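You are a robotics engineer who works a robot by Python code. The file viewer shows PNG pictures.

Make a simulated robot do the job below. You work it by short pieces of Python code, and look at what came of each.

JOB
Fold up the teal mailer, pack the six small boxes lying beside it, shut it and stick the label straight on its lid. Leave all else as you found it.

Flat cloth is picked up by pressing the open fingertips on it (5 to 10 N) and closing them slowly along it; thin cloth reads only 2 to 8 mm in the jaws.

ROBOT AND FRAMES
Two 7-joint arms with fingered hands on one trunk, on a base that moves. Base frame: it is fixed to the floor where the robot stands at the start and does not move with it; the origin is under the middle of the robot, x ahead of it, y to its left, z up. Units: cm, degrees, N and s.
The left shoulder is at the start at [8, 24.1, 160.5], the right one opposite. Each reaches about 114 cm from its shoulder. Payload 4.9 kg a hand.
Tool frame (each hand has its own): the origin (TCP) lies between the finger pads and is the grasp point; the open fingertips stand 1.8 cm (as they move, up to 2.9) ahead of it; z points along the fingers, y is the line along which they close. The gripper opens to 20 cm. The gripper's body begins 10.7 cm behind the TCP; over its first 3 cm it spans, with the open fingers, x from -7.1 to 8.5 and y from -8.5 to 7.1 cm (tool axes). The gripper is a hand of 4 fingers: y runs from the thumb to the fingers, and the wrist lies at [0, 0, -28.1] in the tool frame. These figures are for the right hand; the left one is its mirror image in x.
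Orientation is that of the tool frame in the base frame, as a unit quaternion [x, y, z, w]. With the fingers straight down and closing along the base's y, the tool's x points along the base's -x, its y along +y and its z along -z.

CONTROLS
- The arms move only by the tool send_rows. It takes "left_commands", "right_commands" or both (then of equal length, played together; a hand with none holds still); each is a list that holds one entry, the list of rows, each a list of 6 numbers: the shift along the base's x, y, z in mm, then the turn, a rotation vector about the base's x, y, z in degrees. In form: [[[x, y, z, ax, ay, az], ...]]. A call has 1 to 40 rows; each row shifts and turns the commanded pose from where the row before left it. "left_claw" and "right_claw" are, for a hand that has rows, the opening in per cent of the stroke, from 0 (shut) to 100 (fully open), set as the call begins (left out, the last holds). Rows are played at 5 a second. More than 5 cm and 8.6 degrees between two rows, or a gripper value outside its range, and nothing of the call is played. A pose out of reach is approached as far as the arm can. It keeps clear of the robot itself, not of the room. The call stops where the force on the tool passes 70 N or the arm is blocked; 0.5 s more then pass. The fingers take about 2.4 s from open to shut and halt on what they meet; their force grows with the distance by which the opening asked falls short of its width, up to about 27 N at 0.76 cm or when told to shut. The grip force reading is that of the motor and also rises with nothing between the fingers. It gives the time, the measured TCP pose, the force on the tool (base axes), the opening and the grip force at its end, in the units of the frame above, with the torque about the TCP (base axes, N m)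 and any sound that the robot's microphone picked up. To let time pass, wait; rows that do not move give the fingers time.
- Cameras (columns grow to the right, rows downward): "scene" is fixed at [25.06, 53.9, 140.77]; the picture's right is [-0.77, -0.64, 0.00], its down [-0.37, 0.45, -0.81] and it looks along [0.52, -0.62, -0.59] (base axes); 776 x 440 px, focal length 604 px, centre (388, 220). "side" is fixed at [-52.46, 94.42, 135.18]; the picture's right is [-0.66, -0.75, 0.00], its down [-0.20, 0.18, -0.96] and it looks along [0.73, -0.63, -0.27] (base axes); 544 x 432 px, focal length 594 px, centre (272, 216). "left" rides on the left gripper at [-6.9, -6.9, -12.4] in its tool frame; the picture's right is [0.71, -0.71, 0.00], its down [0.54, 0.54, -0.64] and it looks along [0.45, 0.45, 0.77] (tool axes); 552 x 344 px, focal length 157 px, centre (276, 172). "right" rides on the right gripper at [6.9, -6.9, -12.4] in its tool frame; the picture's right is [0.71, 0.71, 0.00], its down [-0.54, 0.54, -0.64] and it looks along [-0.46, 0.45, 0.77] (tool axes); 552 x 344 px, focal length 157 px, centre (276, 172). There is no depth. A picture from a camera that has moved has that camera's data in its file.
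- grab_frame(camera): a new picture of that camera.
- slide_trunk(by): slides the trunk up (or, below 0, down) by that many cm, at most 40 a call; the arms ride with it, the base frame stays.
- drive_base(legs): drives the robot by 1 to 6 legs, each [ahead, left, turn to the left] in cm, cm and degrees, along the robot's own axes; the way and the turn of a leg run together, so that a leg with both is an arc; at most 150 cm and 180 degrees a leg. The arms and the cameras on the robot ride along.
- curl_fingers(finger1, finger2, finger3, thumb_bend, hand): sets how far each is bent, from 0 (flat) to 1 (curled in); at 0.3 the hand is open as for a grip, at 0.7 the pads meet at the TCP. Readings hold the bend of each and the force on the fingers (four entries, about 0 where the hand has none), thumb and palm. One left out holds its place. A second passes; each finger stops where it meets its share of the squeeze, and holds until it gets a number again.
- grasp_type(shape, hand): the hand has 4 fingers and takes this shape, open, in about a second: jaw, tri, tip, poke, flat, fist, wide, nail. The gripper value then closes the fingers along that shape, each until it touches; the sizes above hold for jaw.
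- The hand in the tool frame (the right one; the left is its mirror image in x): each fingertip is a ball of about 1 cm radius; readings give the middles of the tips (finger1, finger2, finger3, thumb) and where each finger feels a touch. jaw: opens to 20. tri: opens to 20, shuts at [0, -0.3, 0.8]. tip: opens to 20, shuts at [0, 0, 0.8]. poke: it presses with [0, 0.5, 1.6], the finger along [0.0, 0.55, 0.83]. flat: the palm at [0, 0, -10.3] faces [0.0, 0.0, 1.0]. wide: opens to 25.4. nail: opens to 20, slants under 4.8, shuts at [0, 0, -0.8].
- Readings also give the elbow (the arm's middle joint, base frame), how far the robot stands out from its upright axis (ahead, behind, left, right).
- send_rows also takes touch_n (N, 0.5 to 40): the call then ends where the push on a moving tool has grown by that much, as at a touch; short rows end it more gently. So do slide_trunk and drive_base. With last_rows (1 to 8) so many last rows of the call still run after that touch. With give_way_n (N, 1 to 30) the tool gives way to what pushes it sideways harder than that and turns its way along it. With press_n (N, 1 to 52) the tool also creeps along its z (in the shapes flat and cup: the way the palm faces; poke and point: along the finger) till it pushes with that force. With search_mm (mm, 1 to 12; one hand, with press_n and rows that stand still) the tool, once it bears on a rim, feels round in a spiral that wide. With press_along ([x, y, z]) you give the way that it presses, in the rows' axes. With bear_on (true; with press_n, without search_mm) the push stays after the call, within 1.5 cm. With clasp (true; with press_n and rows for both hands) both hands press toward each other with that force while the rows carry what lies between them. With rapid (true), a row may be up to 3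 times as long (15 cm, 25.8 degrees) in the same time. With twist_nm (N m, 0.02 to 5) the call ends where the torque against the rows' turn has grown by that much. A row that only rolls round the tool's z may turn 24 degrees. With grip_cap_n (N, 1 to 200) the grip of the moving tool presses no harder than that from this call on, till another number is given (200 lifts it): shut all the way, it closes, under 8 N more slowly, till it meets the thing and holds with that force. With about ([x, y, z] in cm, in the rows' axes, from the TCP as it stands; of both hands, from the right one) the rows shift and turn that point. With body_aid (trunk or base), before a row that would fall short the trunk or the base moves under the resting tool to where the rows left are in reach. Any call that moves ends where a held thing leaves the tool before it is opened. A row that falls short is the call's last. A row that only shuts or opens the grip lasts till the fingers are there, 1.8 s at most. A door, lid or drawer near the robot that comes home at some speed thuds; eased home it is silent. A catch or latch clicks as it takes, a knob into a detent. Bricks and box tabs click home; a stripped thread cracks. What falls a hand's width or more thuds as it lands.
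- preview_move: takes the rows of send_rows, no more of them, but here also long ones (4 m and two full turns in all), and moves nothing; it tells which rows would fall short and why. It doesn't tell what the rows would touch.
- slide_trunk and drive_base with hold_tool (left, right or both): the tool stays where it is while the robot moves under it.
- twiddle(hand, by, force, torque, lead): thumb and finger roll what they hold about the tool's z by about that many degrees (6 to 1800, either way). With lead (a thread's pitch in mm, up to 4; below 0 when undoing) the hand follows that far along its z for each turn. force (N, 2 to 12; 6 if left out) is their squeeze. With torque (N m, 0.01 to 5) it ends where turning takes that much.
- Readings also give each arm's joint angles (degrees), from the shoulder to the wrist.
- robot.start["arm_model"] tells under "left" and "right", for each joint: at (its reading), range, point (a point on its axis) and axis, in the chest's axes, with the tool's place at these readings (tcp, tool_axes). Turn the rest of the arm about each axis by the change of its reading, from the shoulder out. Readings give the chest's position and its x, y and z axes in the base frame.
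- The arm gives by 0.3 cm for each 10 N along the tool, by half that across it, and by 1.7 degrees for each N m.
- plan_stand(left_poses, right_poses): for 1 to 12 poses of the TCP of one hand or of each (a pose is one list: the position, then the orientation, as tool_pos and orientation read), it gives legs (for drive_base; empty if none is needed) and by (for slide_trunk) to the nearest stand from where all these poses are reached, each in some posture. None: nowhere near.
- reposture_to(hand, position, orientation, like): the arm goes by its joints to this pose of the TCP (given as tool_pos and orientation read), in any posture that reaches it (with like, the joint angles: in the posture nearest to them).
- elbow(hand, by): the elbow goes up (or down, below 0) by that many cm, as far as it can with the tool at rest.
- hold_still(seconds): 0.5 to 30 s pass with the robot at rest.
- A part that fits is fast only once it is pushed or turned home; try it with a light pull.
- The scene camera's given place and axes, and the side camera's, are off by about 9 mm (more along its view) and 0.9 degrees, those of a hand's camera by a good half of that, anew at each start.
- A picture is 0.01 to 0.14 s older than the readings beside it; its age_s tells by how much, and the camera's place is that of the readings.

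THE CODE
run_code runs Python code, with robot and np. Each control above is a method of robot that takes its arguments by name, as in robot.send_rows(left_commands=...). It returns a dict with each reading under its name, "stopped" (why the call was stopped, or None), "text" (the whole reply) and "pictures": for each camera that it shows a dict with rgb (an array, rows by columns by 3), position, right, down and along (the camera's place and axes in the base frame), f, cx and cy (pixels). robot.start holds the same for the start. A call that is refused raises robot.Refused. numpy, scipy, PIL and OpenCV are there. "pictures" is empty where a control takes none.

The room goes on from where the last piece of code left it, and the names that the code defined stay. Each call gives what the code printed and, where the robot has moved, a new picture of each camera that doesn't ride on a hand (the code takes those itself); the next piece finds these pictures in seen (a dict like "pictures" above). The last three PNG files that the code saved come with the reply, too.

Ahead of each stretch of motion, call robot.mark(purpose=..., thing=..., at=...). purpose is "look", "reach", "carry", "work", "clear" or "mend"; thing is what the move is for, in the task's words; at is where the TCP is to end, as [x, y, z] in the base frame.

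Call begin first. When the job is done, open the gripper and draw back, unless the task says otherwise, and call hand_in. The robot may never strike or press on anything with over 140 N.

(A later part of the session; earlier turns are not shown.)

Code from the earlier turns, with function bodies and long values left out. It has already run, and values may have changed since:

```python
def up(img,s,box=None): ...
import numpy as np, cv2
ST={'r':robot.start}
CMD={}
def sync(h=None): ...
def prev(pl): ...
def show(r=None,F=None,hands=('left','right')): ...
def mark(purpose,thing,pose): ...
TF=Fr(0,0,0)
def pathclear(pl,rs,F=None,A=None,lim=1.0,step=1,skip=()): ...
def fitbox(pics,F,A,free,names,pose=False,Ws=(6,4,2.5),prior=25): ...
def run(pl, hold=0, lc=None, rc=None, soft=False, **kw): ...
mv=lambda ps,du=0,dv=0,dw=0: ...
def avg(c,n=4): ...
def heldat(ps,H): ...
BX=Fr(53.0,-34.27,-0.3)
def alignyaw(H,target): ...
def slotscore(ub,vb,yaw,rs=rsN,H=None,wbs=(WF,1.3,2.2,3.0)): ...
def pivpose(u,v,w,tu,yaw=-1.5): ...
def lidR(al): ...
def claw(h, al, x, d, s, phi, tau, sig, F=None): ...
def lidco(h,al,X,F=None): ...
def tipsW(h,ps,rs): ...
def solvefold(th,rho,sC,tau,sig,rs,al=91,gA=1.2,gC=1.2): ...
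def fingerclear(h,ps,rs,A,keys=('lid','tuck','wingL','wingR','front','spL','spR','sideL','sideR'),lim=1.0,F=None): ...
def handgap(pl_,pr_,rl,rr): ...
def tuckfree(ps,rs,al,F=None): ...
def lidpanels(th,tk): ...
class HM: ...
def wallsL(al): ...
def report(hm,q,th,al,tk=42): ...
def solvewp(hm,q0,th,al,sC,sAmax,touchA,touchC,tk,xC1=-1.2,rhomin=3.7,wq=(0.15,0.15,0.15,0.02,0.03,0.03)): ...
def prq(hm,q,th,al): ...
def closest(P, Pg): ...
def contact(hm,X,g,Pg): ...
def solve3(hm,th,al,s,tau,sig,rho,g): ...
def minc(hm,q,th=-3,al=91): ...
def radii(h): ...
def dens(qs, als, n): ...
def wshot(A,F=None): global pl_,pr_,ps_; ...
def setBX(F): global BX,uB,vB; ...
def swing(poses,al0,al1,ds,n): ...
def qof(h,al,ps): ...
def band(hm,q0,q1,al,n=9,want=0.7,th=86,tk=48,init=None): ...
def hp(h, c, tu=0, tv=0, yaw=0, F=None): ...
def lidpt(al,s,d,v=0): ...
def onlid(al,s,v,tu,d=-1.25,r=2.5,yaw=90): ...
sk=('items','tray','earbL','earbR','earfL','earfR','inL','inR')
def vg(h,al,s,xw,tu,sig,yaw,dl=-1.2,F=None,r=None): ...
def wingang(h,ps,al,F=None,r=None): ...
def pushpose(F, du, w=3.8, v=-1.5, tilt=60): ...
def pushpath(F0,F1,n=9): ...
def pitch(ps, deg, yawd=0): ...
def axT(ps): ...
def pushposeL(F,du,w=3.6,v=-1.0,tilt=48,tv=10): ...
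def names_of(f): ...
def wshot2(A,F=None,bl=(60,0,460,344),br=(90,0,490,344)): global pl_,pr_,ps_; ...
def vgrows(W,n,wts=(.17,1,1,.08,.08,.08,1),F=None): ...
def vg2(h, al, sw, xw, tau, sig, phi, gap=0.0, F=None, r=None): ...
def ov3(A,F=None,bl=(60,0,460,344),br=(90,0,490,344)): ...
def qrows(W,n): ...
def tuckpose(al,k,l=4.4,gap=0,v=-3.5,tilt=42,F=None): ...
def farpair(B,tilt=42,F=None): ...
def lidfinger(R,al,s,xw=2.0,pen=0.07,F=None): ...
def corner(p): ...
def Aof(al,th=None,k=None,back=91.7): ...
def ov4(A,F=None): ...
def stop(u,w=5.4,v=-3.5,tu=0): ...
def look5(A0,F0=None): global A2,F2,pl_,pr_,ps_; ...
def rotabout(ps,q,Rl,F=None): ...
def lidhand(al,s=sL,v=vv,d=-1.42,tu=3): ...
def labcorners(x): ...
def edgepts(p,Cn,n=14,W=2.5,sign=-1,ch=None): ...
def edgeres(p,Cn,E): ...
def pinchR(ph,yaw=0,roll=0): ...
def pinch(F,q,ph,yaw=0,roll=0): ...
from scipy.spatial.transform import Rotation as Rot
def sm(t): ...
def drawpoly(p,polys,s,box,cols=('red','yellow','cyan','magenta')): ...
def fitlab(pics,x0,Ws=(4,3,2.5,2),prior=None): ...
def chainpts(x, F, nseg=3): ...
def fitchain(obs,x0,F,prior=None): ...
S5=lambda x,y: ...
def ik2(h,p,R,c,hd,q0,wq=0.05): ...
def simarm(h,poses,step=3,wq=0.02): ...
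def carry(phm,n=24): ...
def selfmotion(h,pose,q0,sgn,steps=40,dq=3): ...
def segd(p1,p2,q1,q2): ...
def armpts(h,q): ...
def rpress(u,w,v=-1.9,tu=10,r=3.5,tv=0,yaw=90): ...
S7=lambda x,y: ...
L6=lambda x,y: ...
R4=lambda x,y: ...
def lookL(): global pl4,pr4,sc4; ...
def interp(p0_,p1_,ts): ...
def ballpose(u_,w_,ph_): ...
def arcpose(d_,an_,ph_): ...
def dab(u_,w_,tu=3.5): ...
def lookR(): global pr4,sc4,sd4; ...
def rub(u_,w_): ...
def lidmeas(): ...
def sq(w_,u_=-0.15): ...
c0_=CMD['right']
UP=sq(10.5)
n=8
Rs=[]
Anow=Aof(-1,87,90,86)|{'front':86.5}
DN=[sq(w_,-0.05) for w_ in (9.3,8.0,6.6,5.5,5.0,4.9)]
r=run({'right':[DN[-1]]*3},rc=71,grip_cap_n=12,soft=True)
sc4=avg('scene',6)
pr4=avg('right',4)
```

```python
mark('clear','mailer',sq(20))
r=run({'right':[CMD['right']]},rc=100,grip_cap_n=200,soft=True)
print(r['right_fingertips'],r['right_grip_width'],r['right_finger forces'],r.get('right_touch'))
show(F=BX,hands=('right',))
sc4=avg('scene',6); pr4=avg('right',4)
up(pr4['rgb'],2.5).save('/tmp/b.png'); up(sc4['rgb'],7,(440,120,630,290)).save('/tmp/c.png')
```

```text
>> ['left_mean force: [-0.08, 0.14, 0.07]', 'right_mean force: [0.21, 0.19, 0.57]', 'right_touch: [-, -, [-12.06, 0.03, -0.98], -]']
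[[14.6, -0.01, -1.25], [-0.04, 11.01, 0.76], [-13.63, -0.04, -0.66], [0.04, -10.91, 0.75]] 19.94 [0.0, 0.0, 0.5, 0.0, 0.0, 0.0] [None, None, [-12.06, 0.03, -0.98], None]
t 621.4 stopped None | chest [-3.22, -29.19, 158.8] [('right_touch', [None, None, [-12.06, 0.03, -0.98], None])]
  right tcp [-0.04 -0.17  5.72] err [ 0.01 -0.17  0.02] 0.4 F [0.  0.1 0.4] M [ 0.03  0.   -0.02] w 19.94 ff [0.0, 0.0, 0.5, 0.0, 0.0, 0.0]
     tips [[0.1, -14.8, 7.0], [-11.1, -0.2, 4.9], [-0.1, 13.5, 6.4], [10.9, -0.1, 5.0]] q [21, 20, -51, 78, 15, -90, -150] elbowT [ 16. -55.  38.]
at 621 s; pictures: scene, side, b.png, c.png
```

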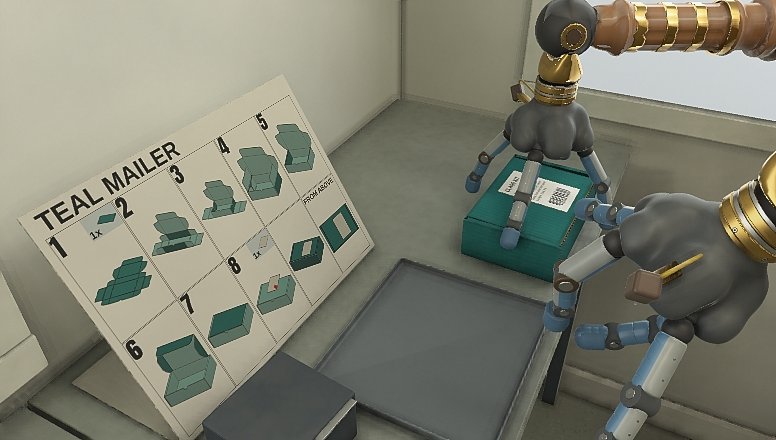

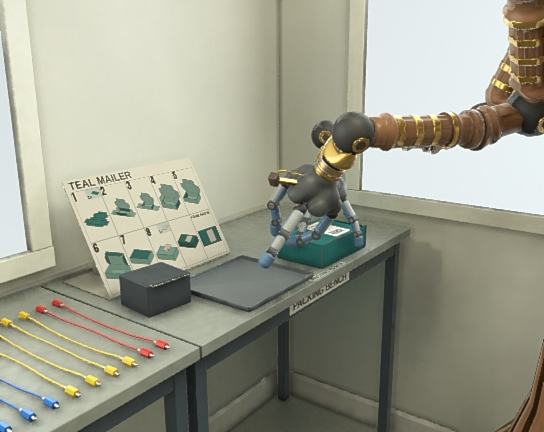

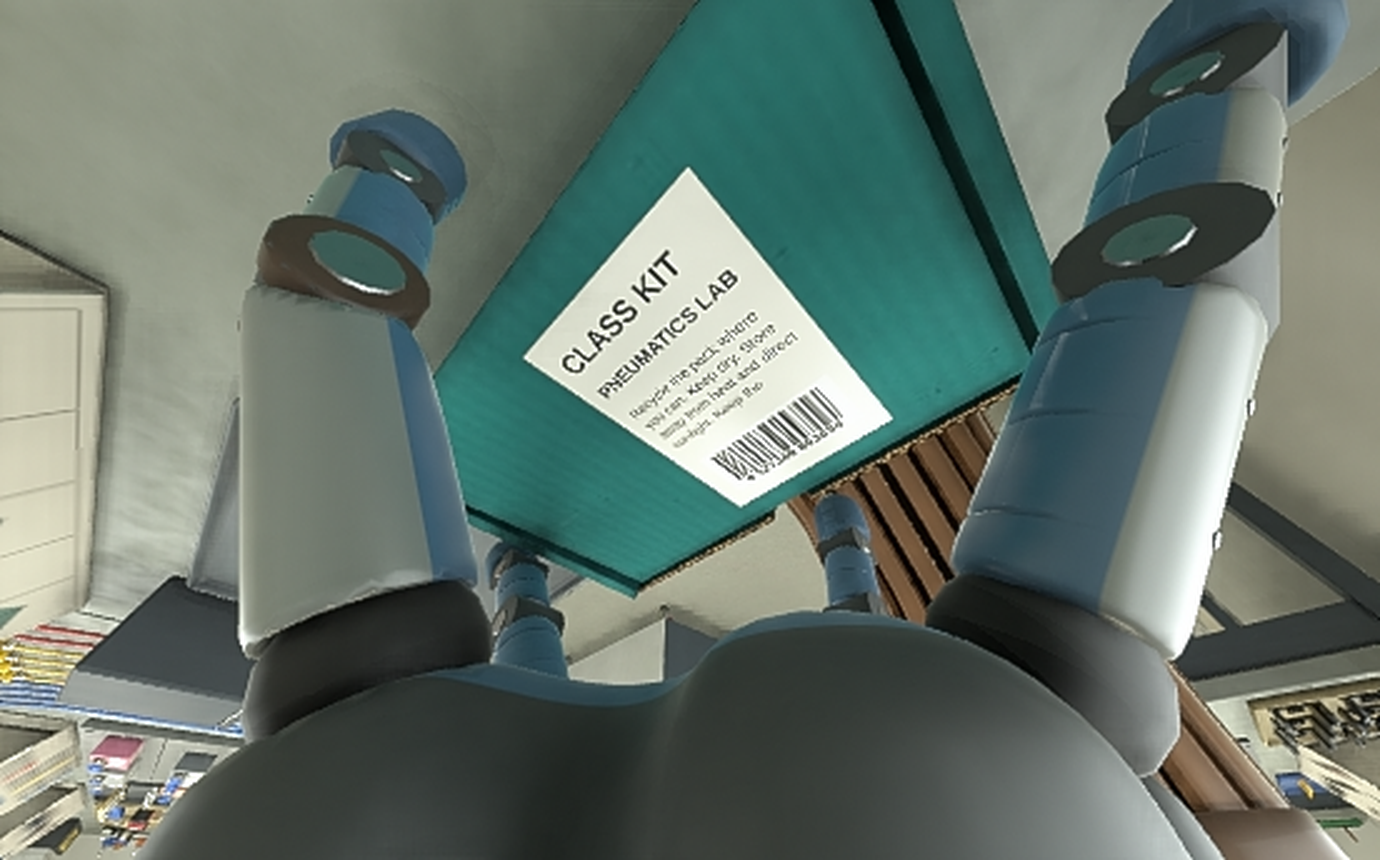

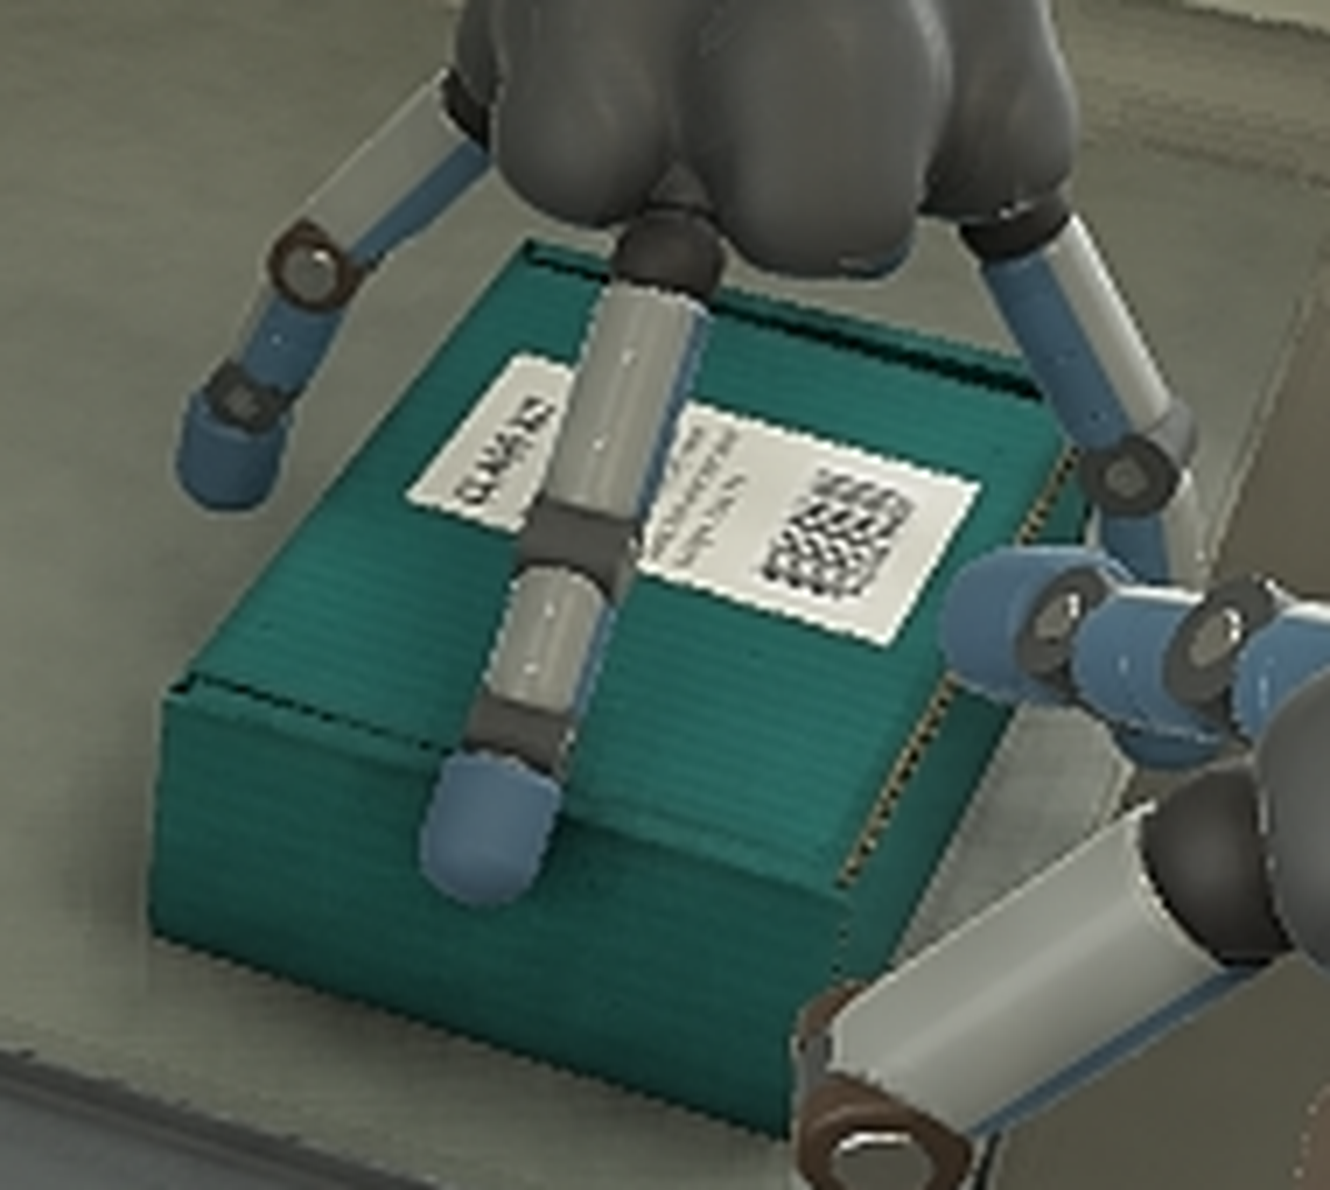

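```python
sync('left')
c0_=CMD['right']
Rk=[(0,0.25,0.5),(0,0.5,1.6),(0,0.6,3.4),(-0.2,0.5,5.8),(-0.6,0.2,8.4),(-1.1,-0.3,11),(-1.6,-0.9,13.4),(-2.0,-1.4,15.4),(-2.3,-1.8,16.9),(-2.4,-2.0,17.5)]
Rs=[mv(c0_,*k_) for k_ in Rk]
Lend=pinch(TF,(35,13,17),55,-0.5,-20)
Ls=interp(CMD['left'],Lend,[0.3*t+0.7*sm(t) for t in np.linspace(0,1,11)[1:]])
pl={'left':Ls,'right':Rs}
simarm('right',Rs,step=9); simarm('left',Ls,step=9)
prev(pl)
```

```text
[ 53. -36.   6.] [  20.   20.  -51.   77.   16.  -90. -149.] 0.0 elbow [ 17. -55.  38.] wrist [ 53. -36.  34.]
[ 51. -38.  23.] [  25.   20.  -50.  102.   17. -114. -149.] 0.0 elbow [ 16. -57.  38.] wrist [ 51. -38.  51.]
[39.  3. 18.] [ 87. -42. -38. 127.   5. -73. 139.] 0.0 elbow [ -0. -31.  43.] wrist [23.  3. 41.]
[35. 13. 18.] [ 90. -32. -30. 126.  16. -83. 134.] 0.0 elbow [  1. -24.  39.] wrist [18. 13. 41.]
preview 10 rows: every row is in reach
left fingertips at the last pose, as now bent (base frame): [[23.5, 32.3, 95.8], [30.2, 19.1, 96.1], [36.9, 7.1, 101.6], [32.5, 20.7, 97.9]]
right fingertips at the last pose, as now bent (base frame): [[60.2, -41.1, 104.5], [46.7, -28.8, 102.3], [55.0, -13.3, 103.7], [68.3, -24.7, 102.4]]
at 621 s; pictures: scene, side
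```

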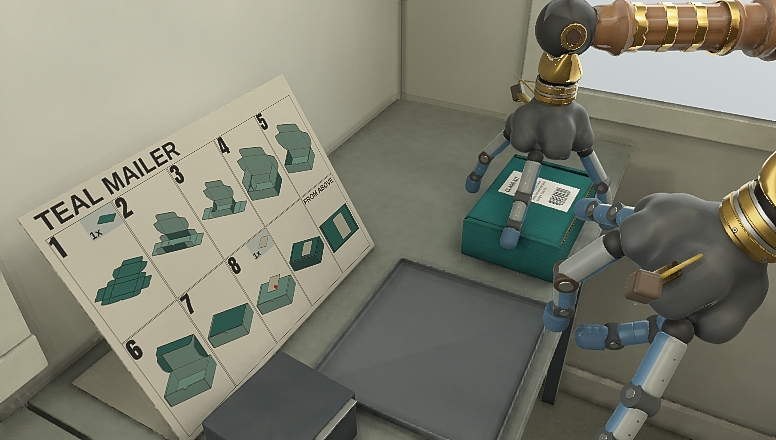

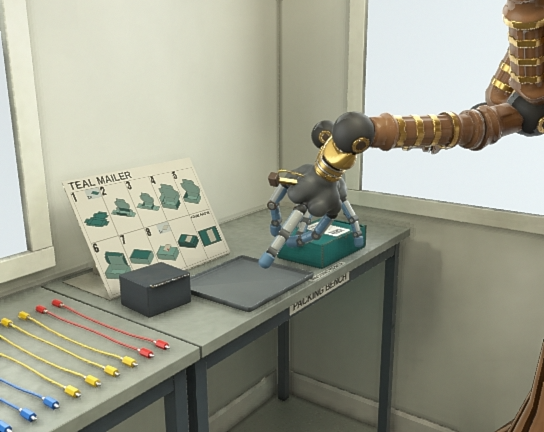

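```python
mark('clear','mailer',pl['right'][-1])
r=run(pl,lc=100,soft=True)
show(F=BX)
sc4=avg('scene',6); pr4=avg('right',4); sd4=avg('side',6)
up(sc4['rgb'],7,(440,120,630,290)).save('/tmp/c.png')
up(pr4['rgb'],3,(0,0,552,344)).save('/tmp/d.png')
up(sd4['rgb'],2,(0,0,544,432)).save('/tmp/e.png')
```

```text
t 623.9 stopped None | chest [-3.25, -29.12, 158.76] []
  left tcp [-20.14  48.65  17.72] err [-0.15  0.05  0.06] 0.2 F [ 0.2 -0.7  0.1] M [-0.01  0.01  0.  ] w 19.87 ff [0.0, 0.0, 0.0, 0.0, 0.0, 0.0]
     tips [[-25.2, 62.3, 15.9], [-28.1, 44.7, 11.2], [-16.6, 35.0, 21.6], [-11.3, 52.6, 22.9]] q [90, -32, -30, 127, 16, -84, 134] elbowT [  0. -24.  39.]
  right tcp [-2.47 -1.99 23.15] err [-0.02  0.01 -0.05] 0.4 F [ 0.3 -1.1  0.3] M [-0.01 -0.01  0.  ] w 19.94 ff [0.1, 0.0, 0.1, 0.0, 0.0, 0.0]
     tips [[-2.4, -16.6, 24.4], [-13.5, -2.0, 22.3], [-2.5, 12.4, 24.2], [8.4, -2.0, 22.5]] q [25, 20, -50, 103, 16, -115, -149] elbowT [ 16. -56.  38.]
at 624 s; pictures: scene, side, c.png, d.png, e.png
```

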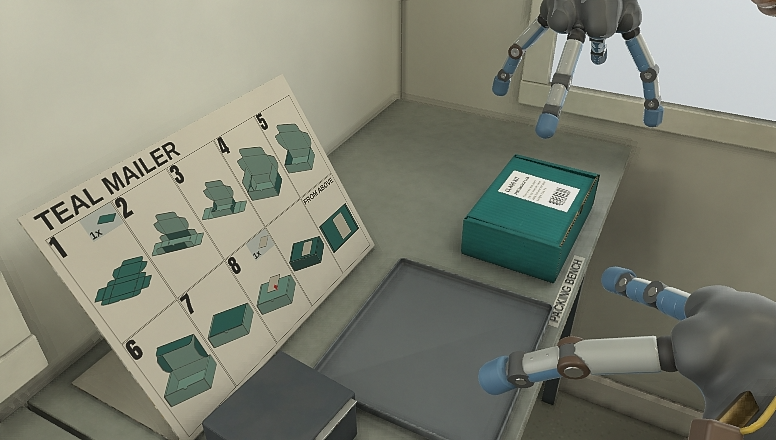

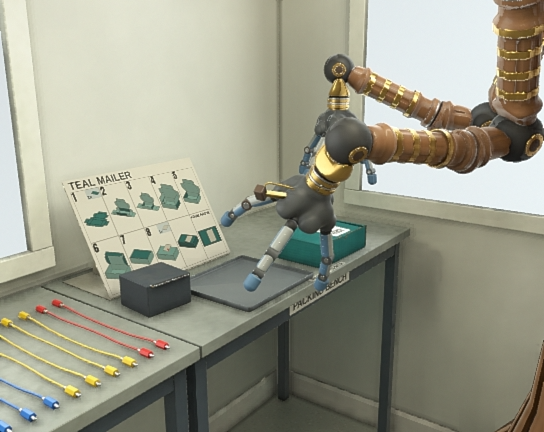

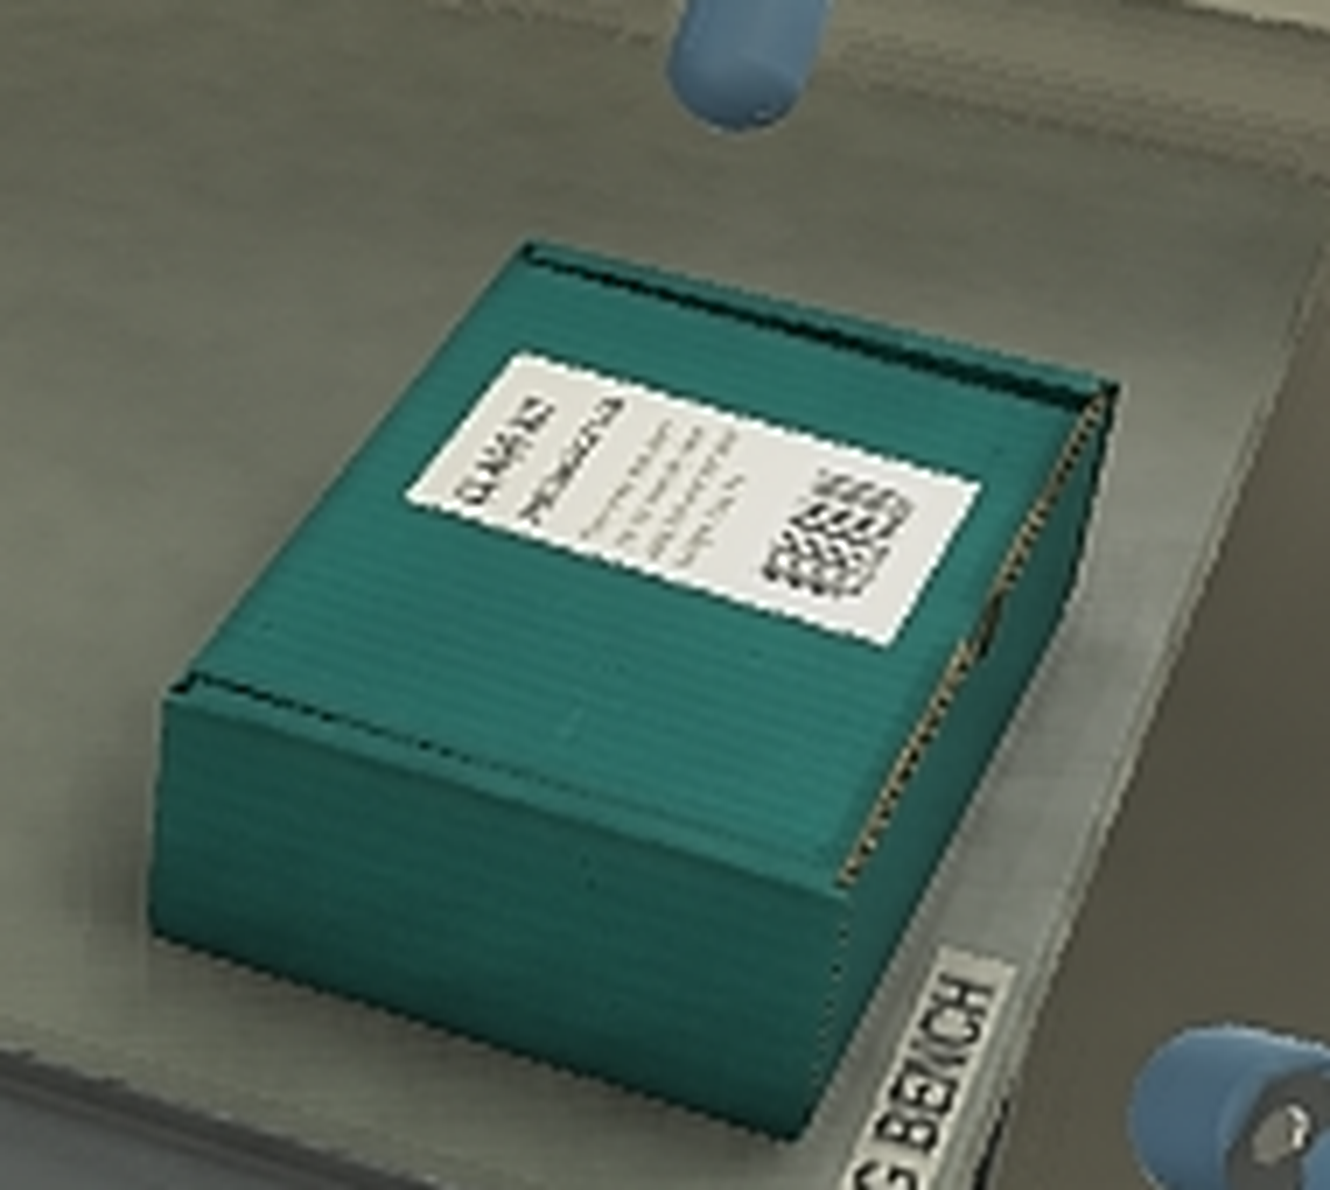

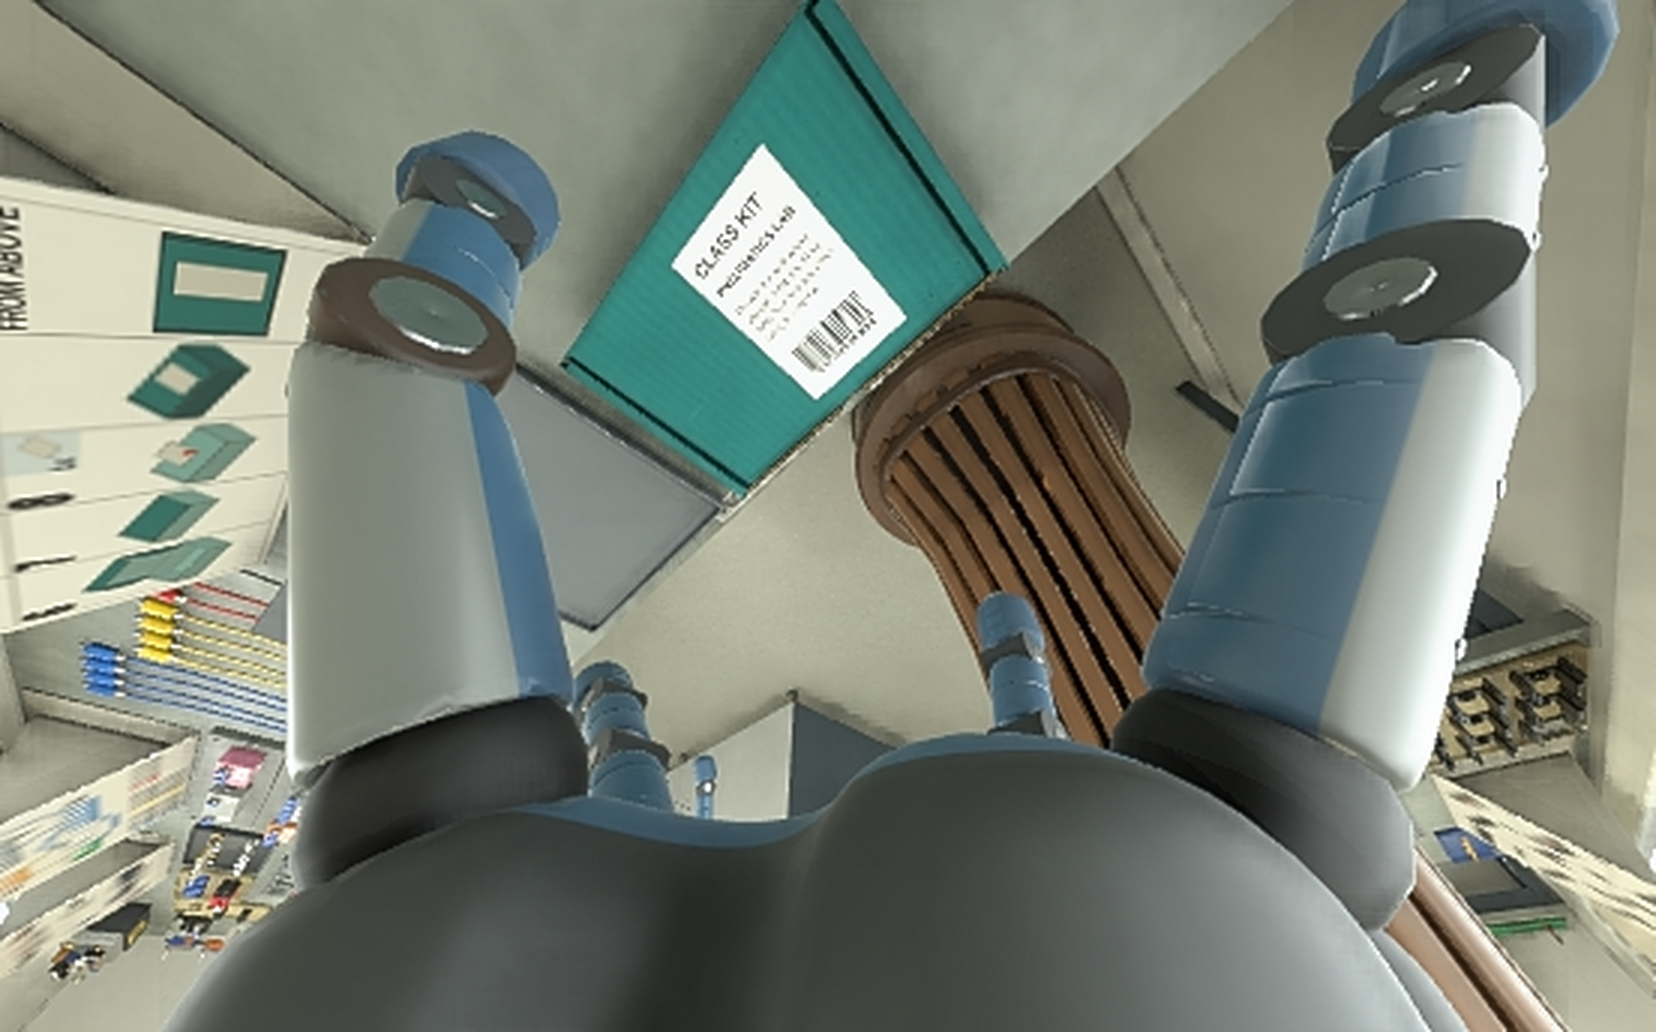

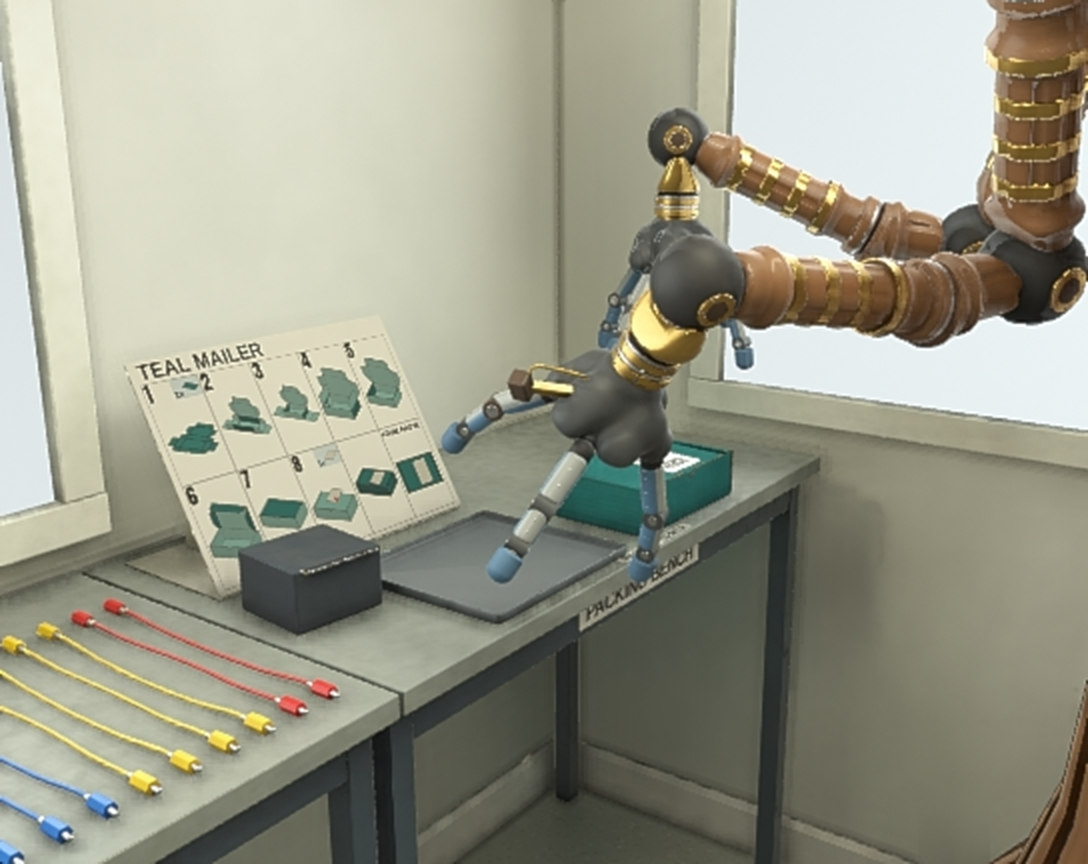

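```python
import cv2
from PIL import Image
def topdown(p,z,xr=(46,76),yr=(-42,-8),s=30):
    xs=np.arange(xr[1],xr[0],-1/s); ys=np.arange(yr[1],yr[0],-1/s)
    X,Y=np.meshgrid(xs,ys,indexing='ij')
    P=np.stack([X,Y,np.full_like(X,z)],-1)-np.array(p['position'])
    d=P@np.array(p['along']); u=p['cx']+p['f']*(P@np.array(p['right']))/d; v=p['cy']+p['f']*(P@np.array(p['down']))/d
    return cv2.remap(np.clip(p['rgb'],0,255).astype(np.uint8),(u-0.5).astype(np.float32),(v-0.5).astype(np.float32),cv2.INTER_CUBIC)
print(BX)
ztop=80.0+6.5
outs=[]
for nm,p in (('right',pr4),('scene',sc4)):
    im=topdown(p,ztop)
    f=im.astype(float)
    white=(f.min(-1)>175).astype(np.uint8)
    white=cv2.morphologyEx(white,cv2.MORPH_CLOSE,np.ones((25,25),np.uint8))
    teal=((f[...,1]-f[...,0]>35)).astype(np.uint8)
    n,lab,st,ce=cv2.connectedComponentsWithStats(teal); k=1+np.argmax(st[1:,4])
    hull=cv2.convexHull(np.argwhere(lab==k)[:,::-1].astype(np.int32))
    m=np.zeros_like(teal); cv2.fillConvexPoly(m,hull,1)
    w=white*m
    n,lab,st,ce=cv2.connectedComponentsWithStats(w); k=1+np.argmax(st[1:,4])
    rl=cv2.minAreaRect(np.argwhere(lab==k)[:,::-1].astype(np.float32))
    rb=cv2.minAreaRect(hull.astype(np.float32))
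    print(nm,'label',np.round(np.array(rl[0])/30,2),np.round(np.array(rl[1])/30,2),round(rl[2],1),'box',np.round(np.array(rb[0])/30,2),np.round(np.array(rb[1])/30,2),round(rb[2],1))
    outs.append(im)
Image.fromarray(np.hstack(outs)).save('/tmp/c.png')
```

```text
<Fr object at 0x7ff9dc7335b0>
right label [18.03 15.76] [11.47  7.71] 79.7 box [15.53 16.12] [14.86 22.7 ] 79.6
scene label [18.03 15.79] [11.86  7.71] 82.6 box [13.11 17.29] [16.08 29.56] 79.5
at 624 s; pictures: none, as the robot has not moved
```

View /tmp/c.png

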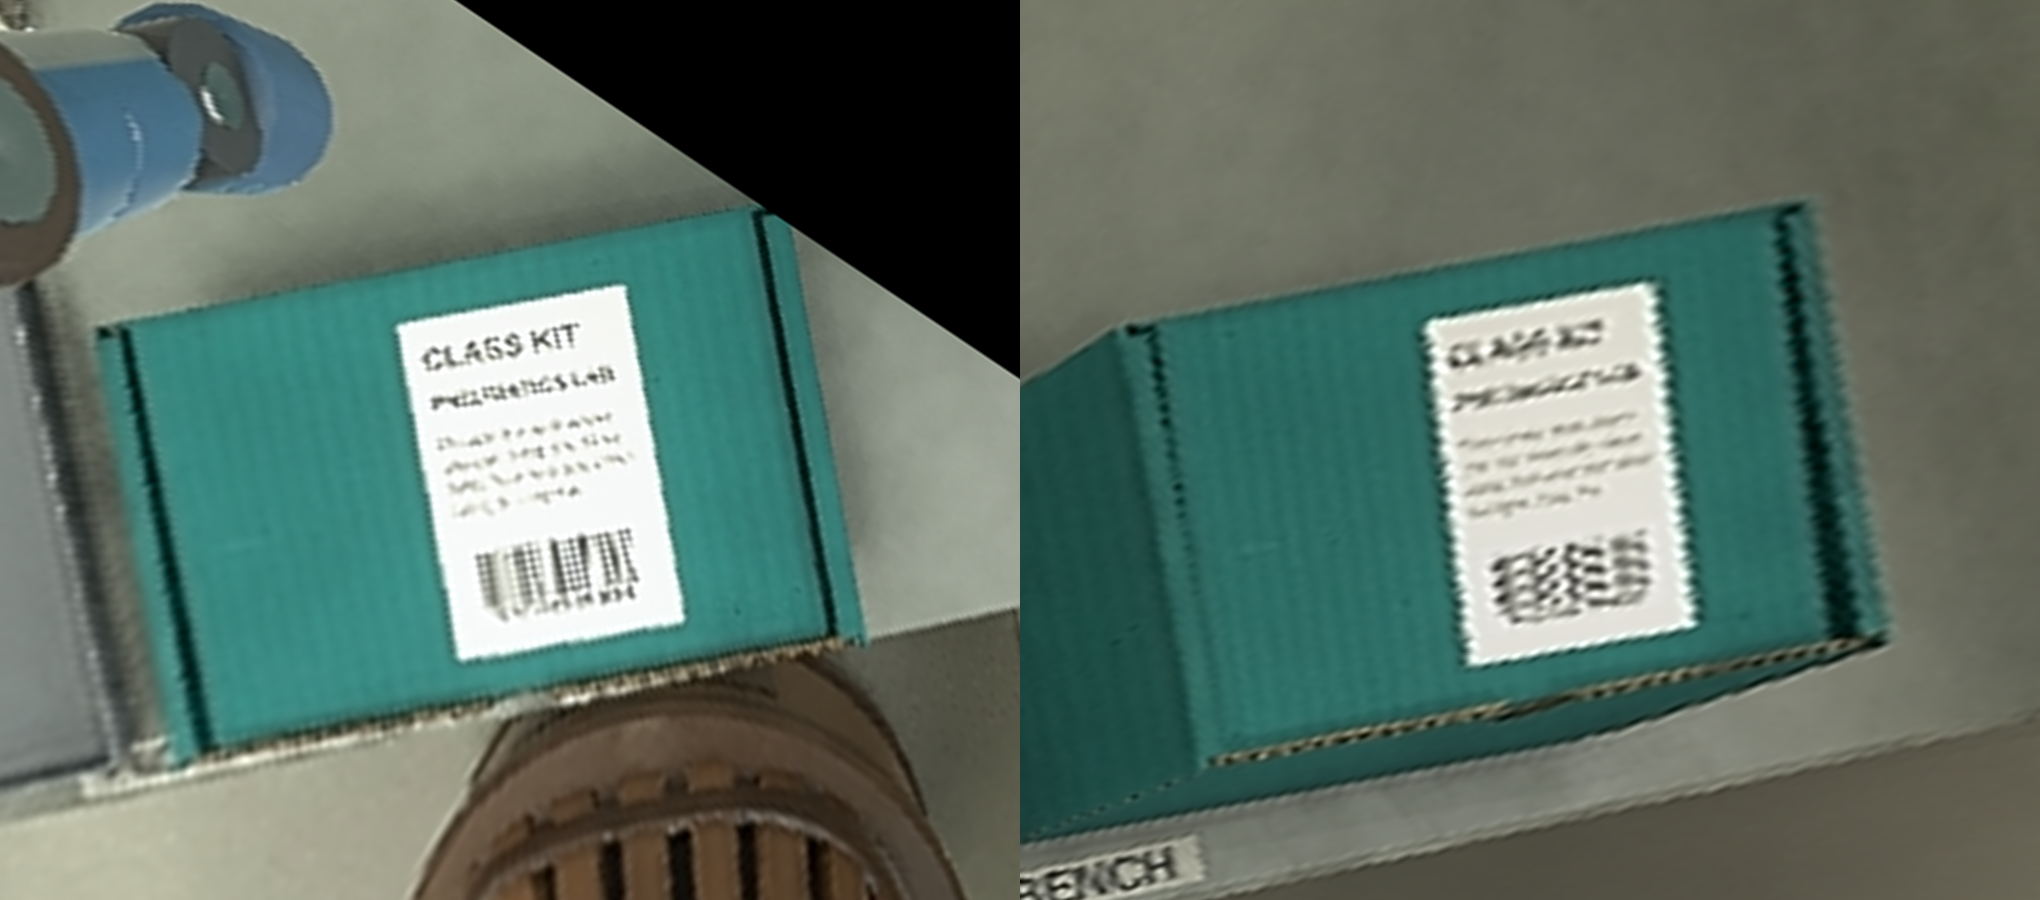

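Request:
hand_in()

```text
Handed in.
```

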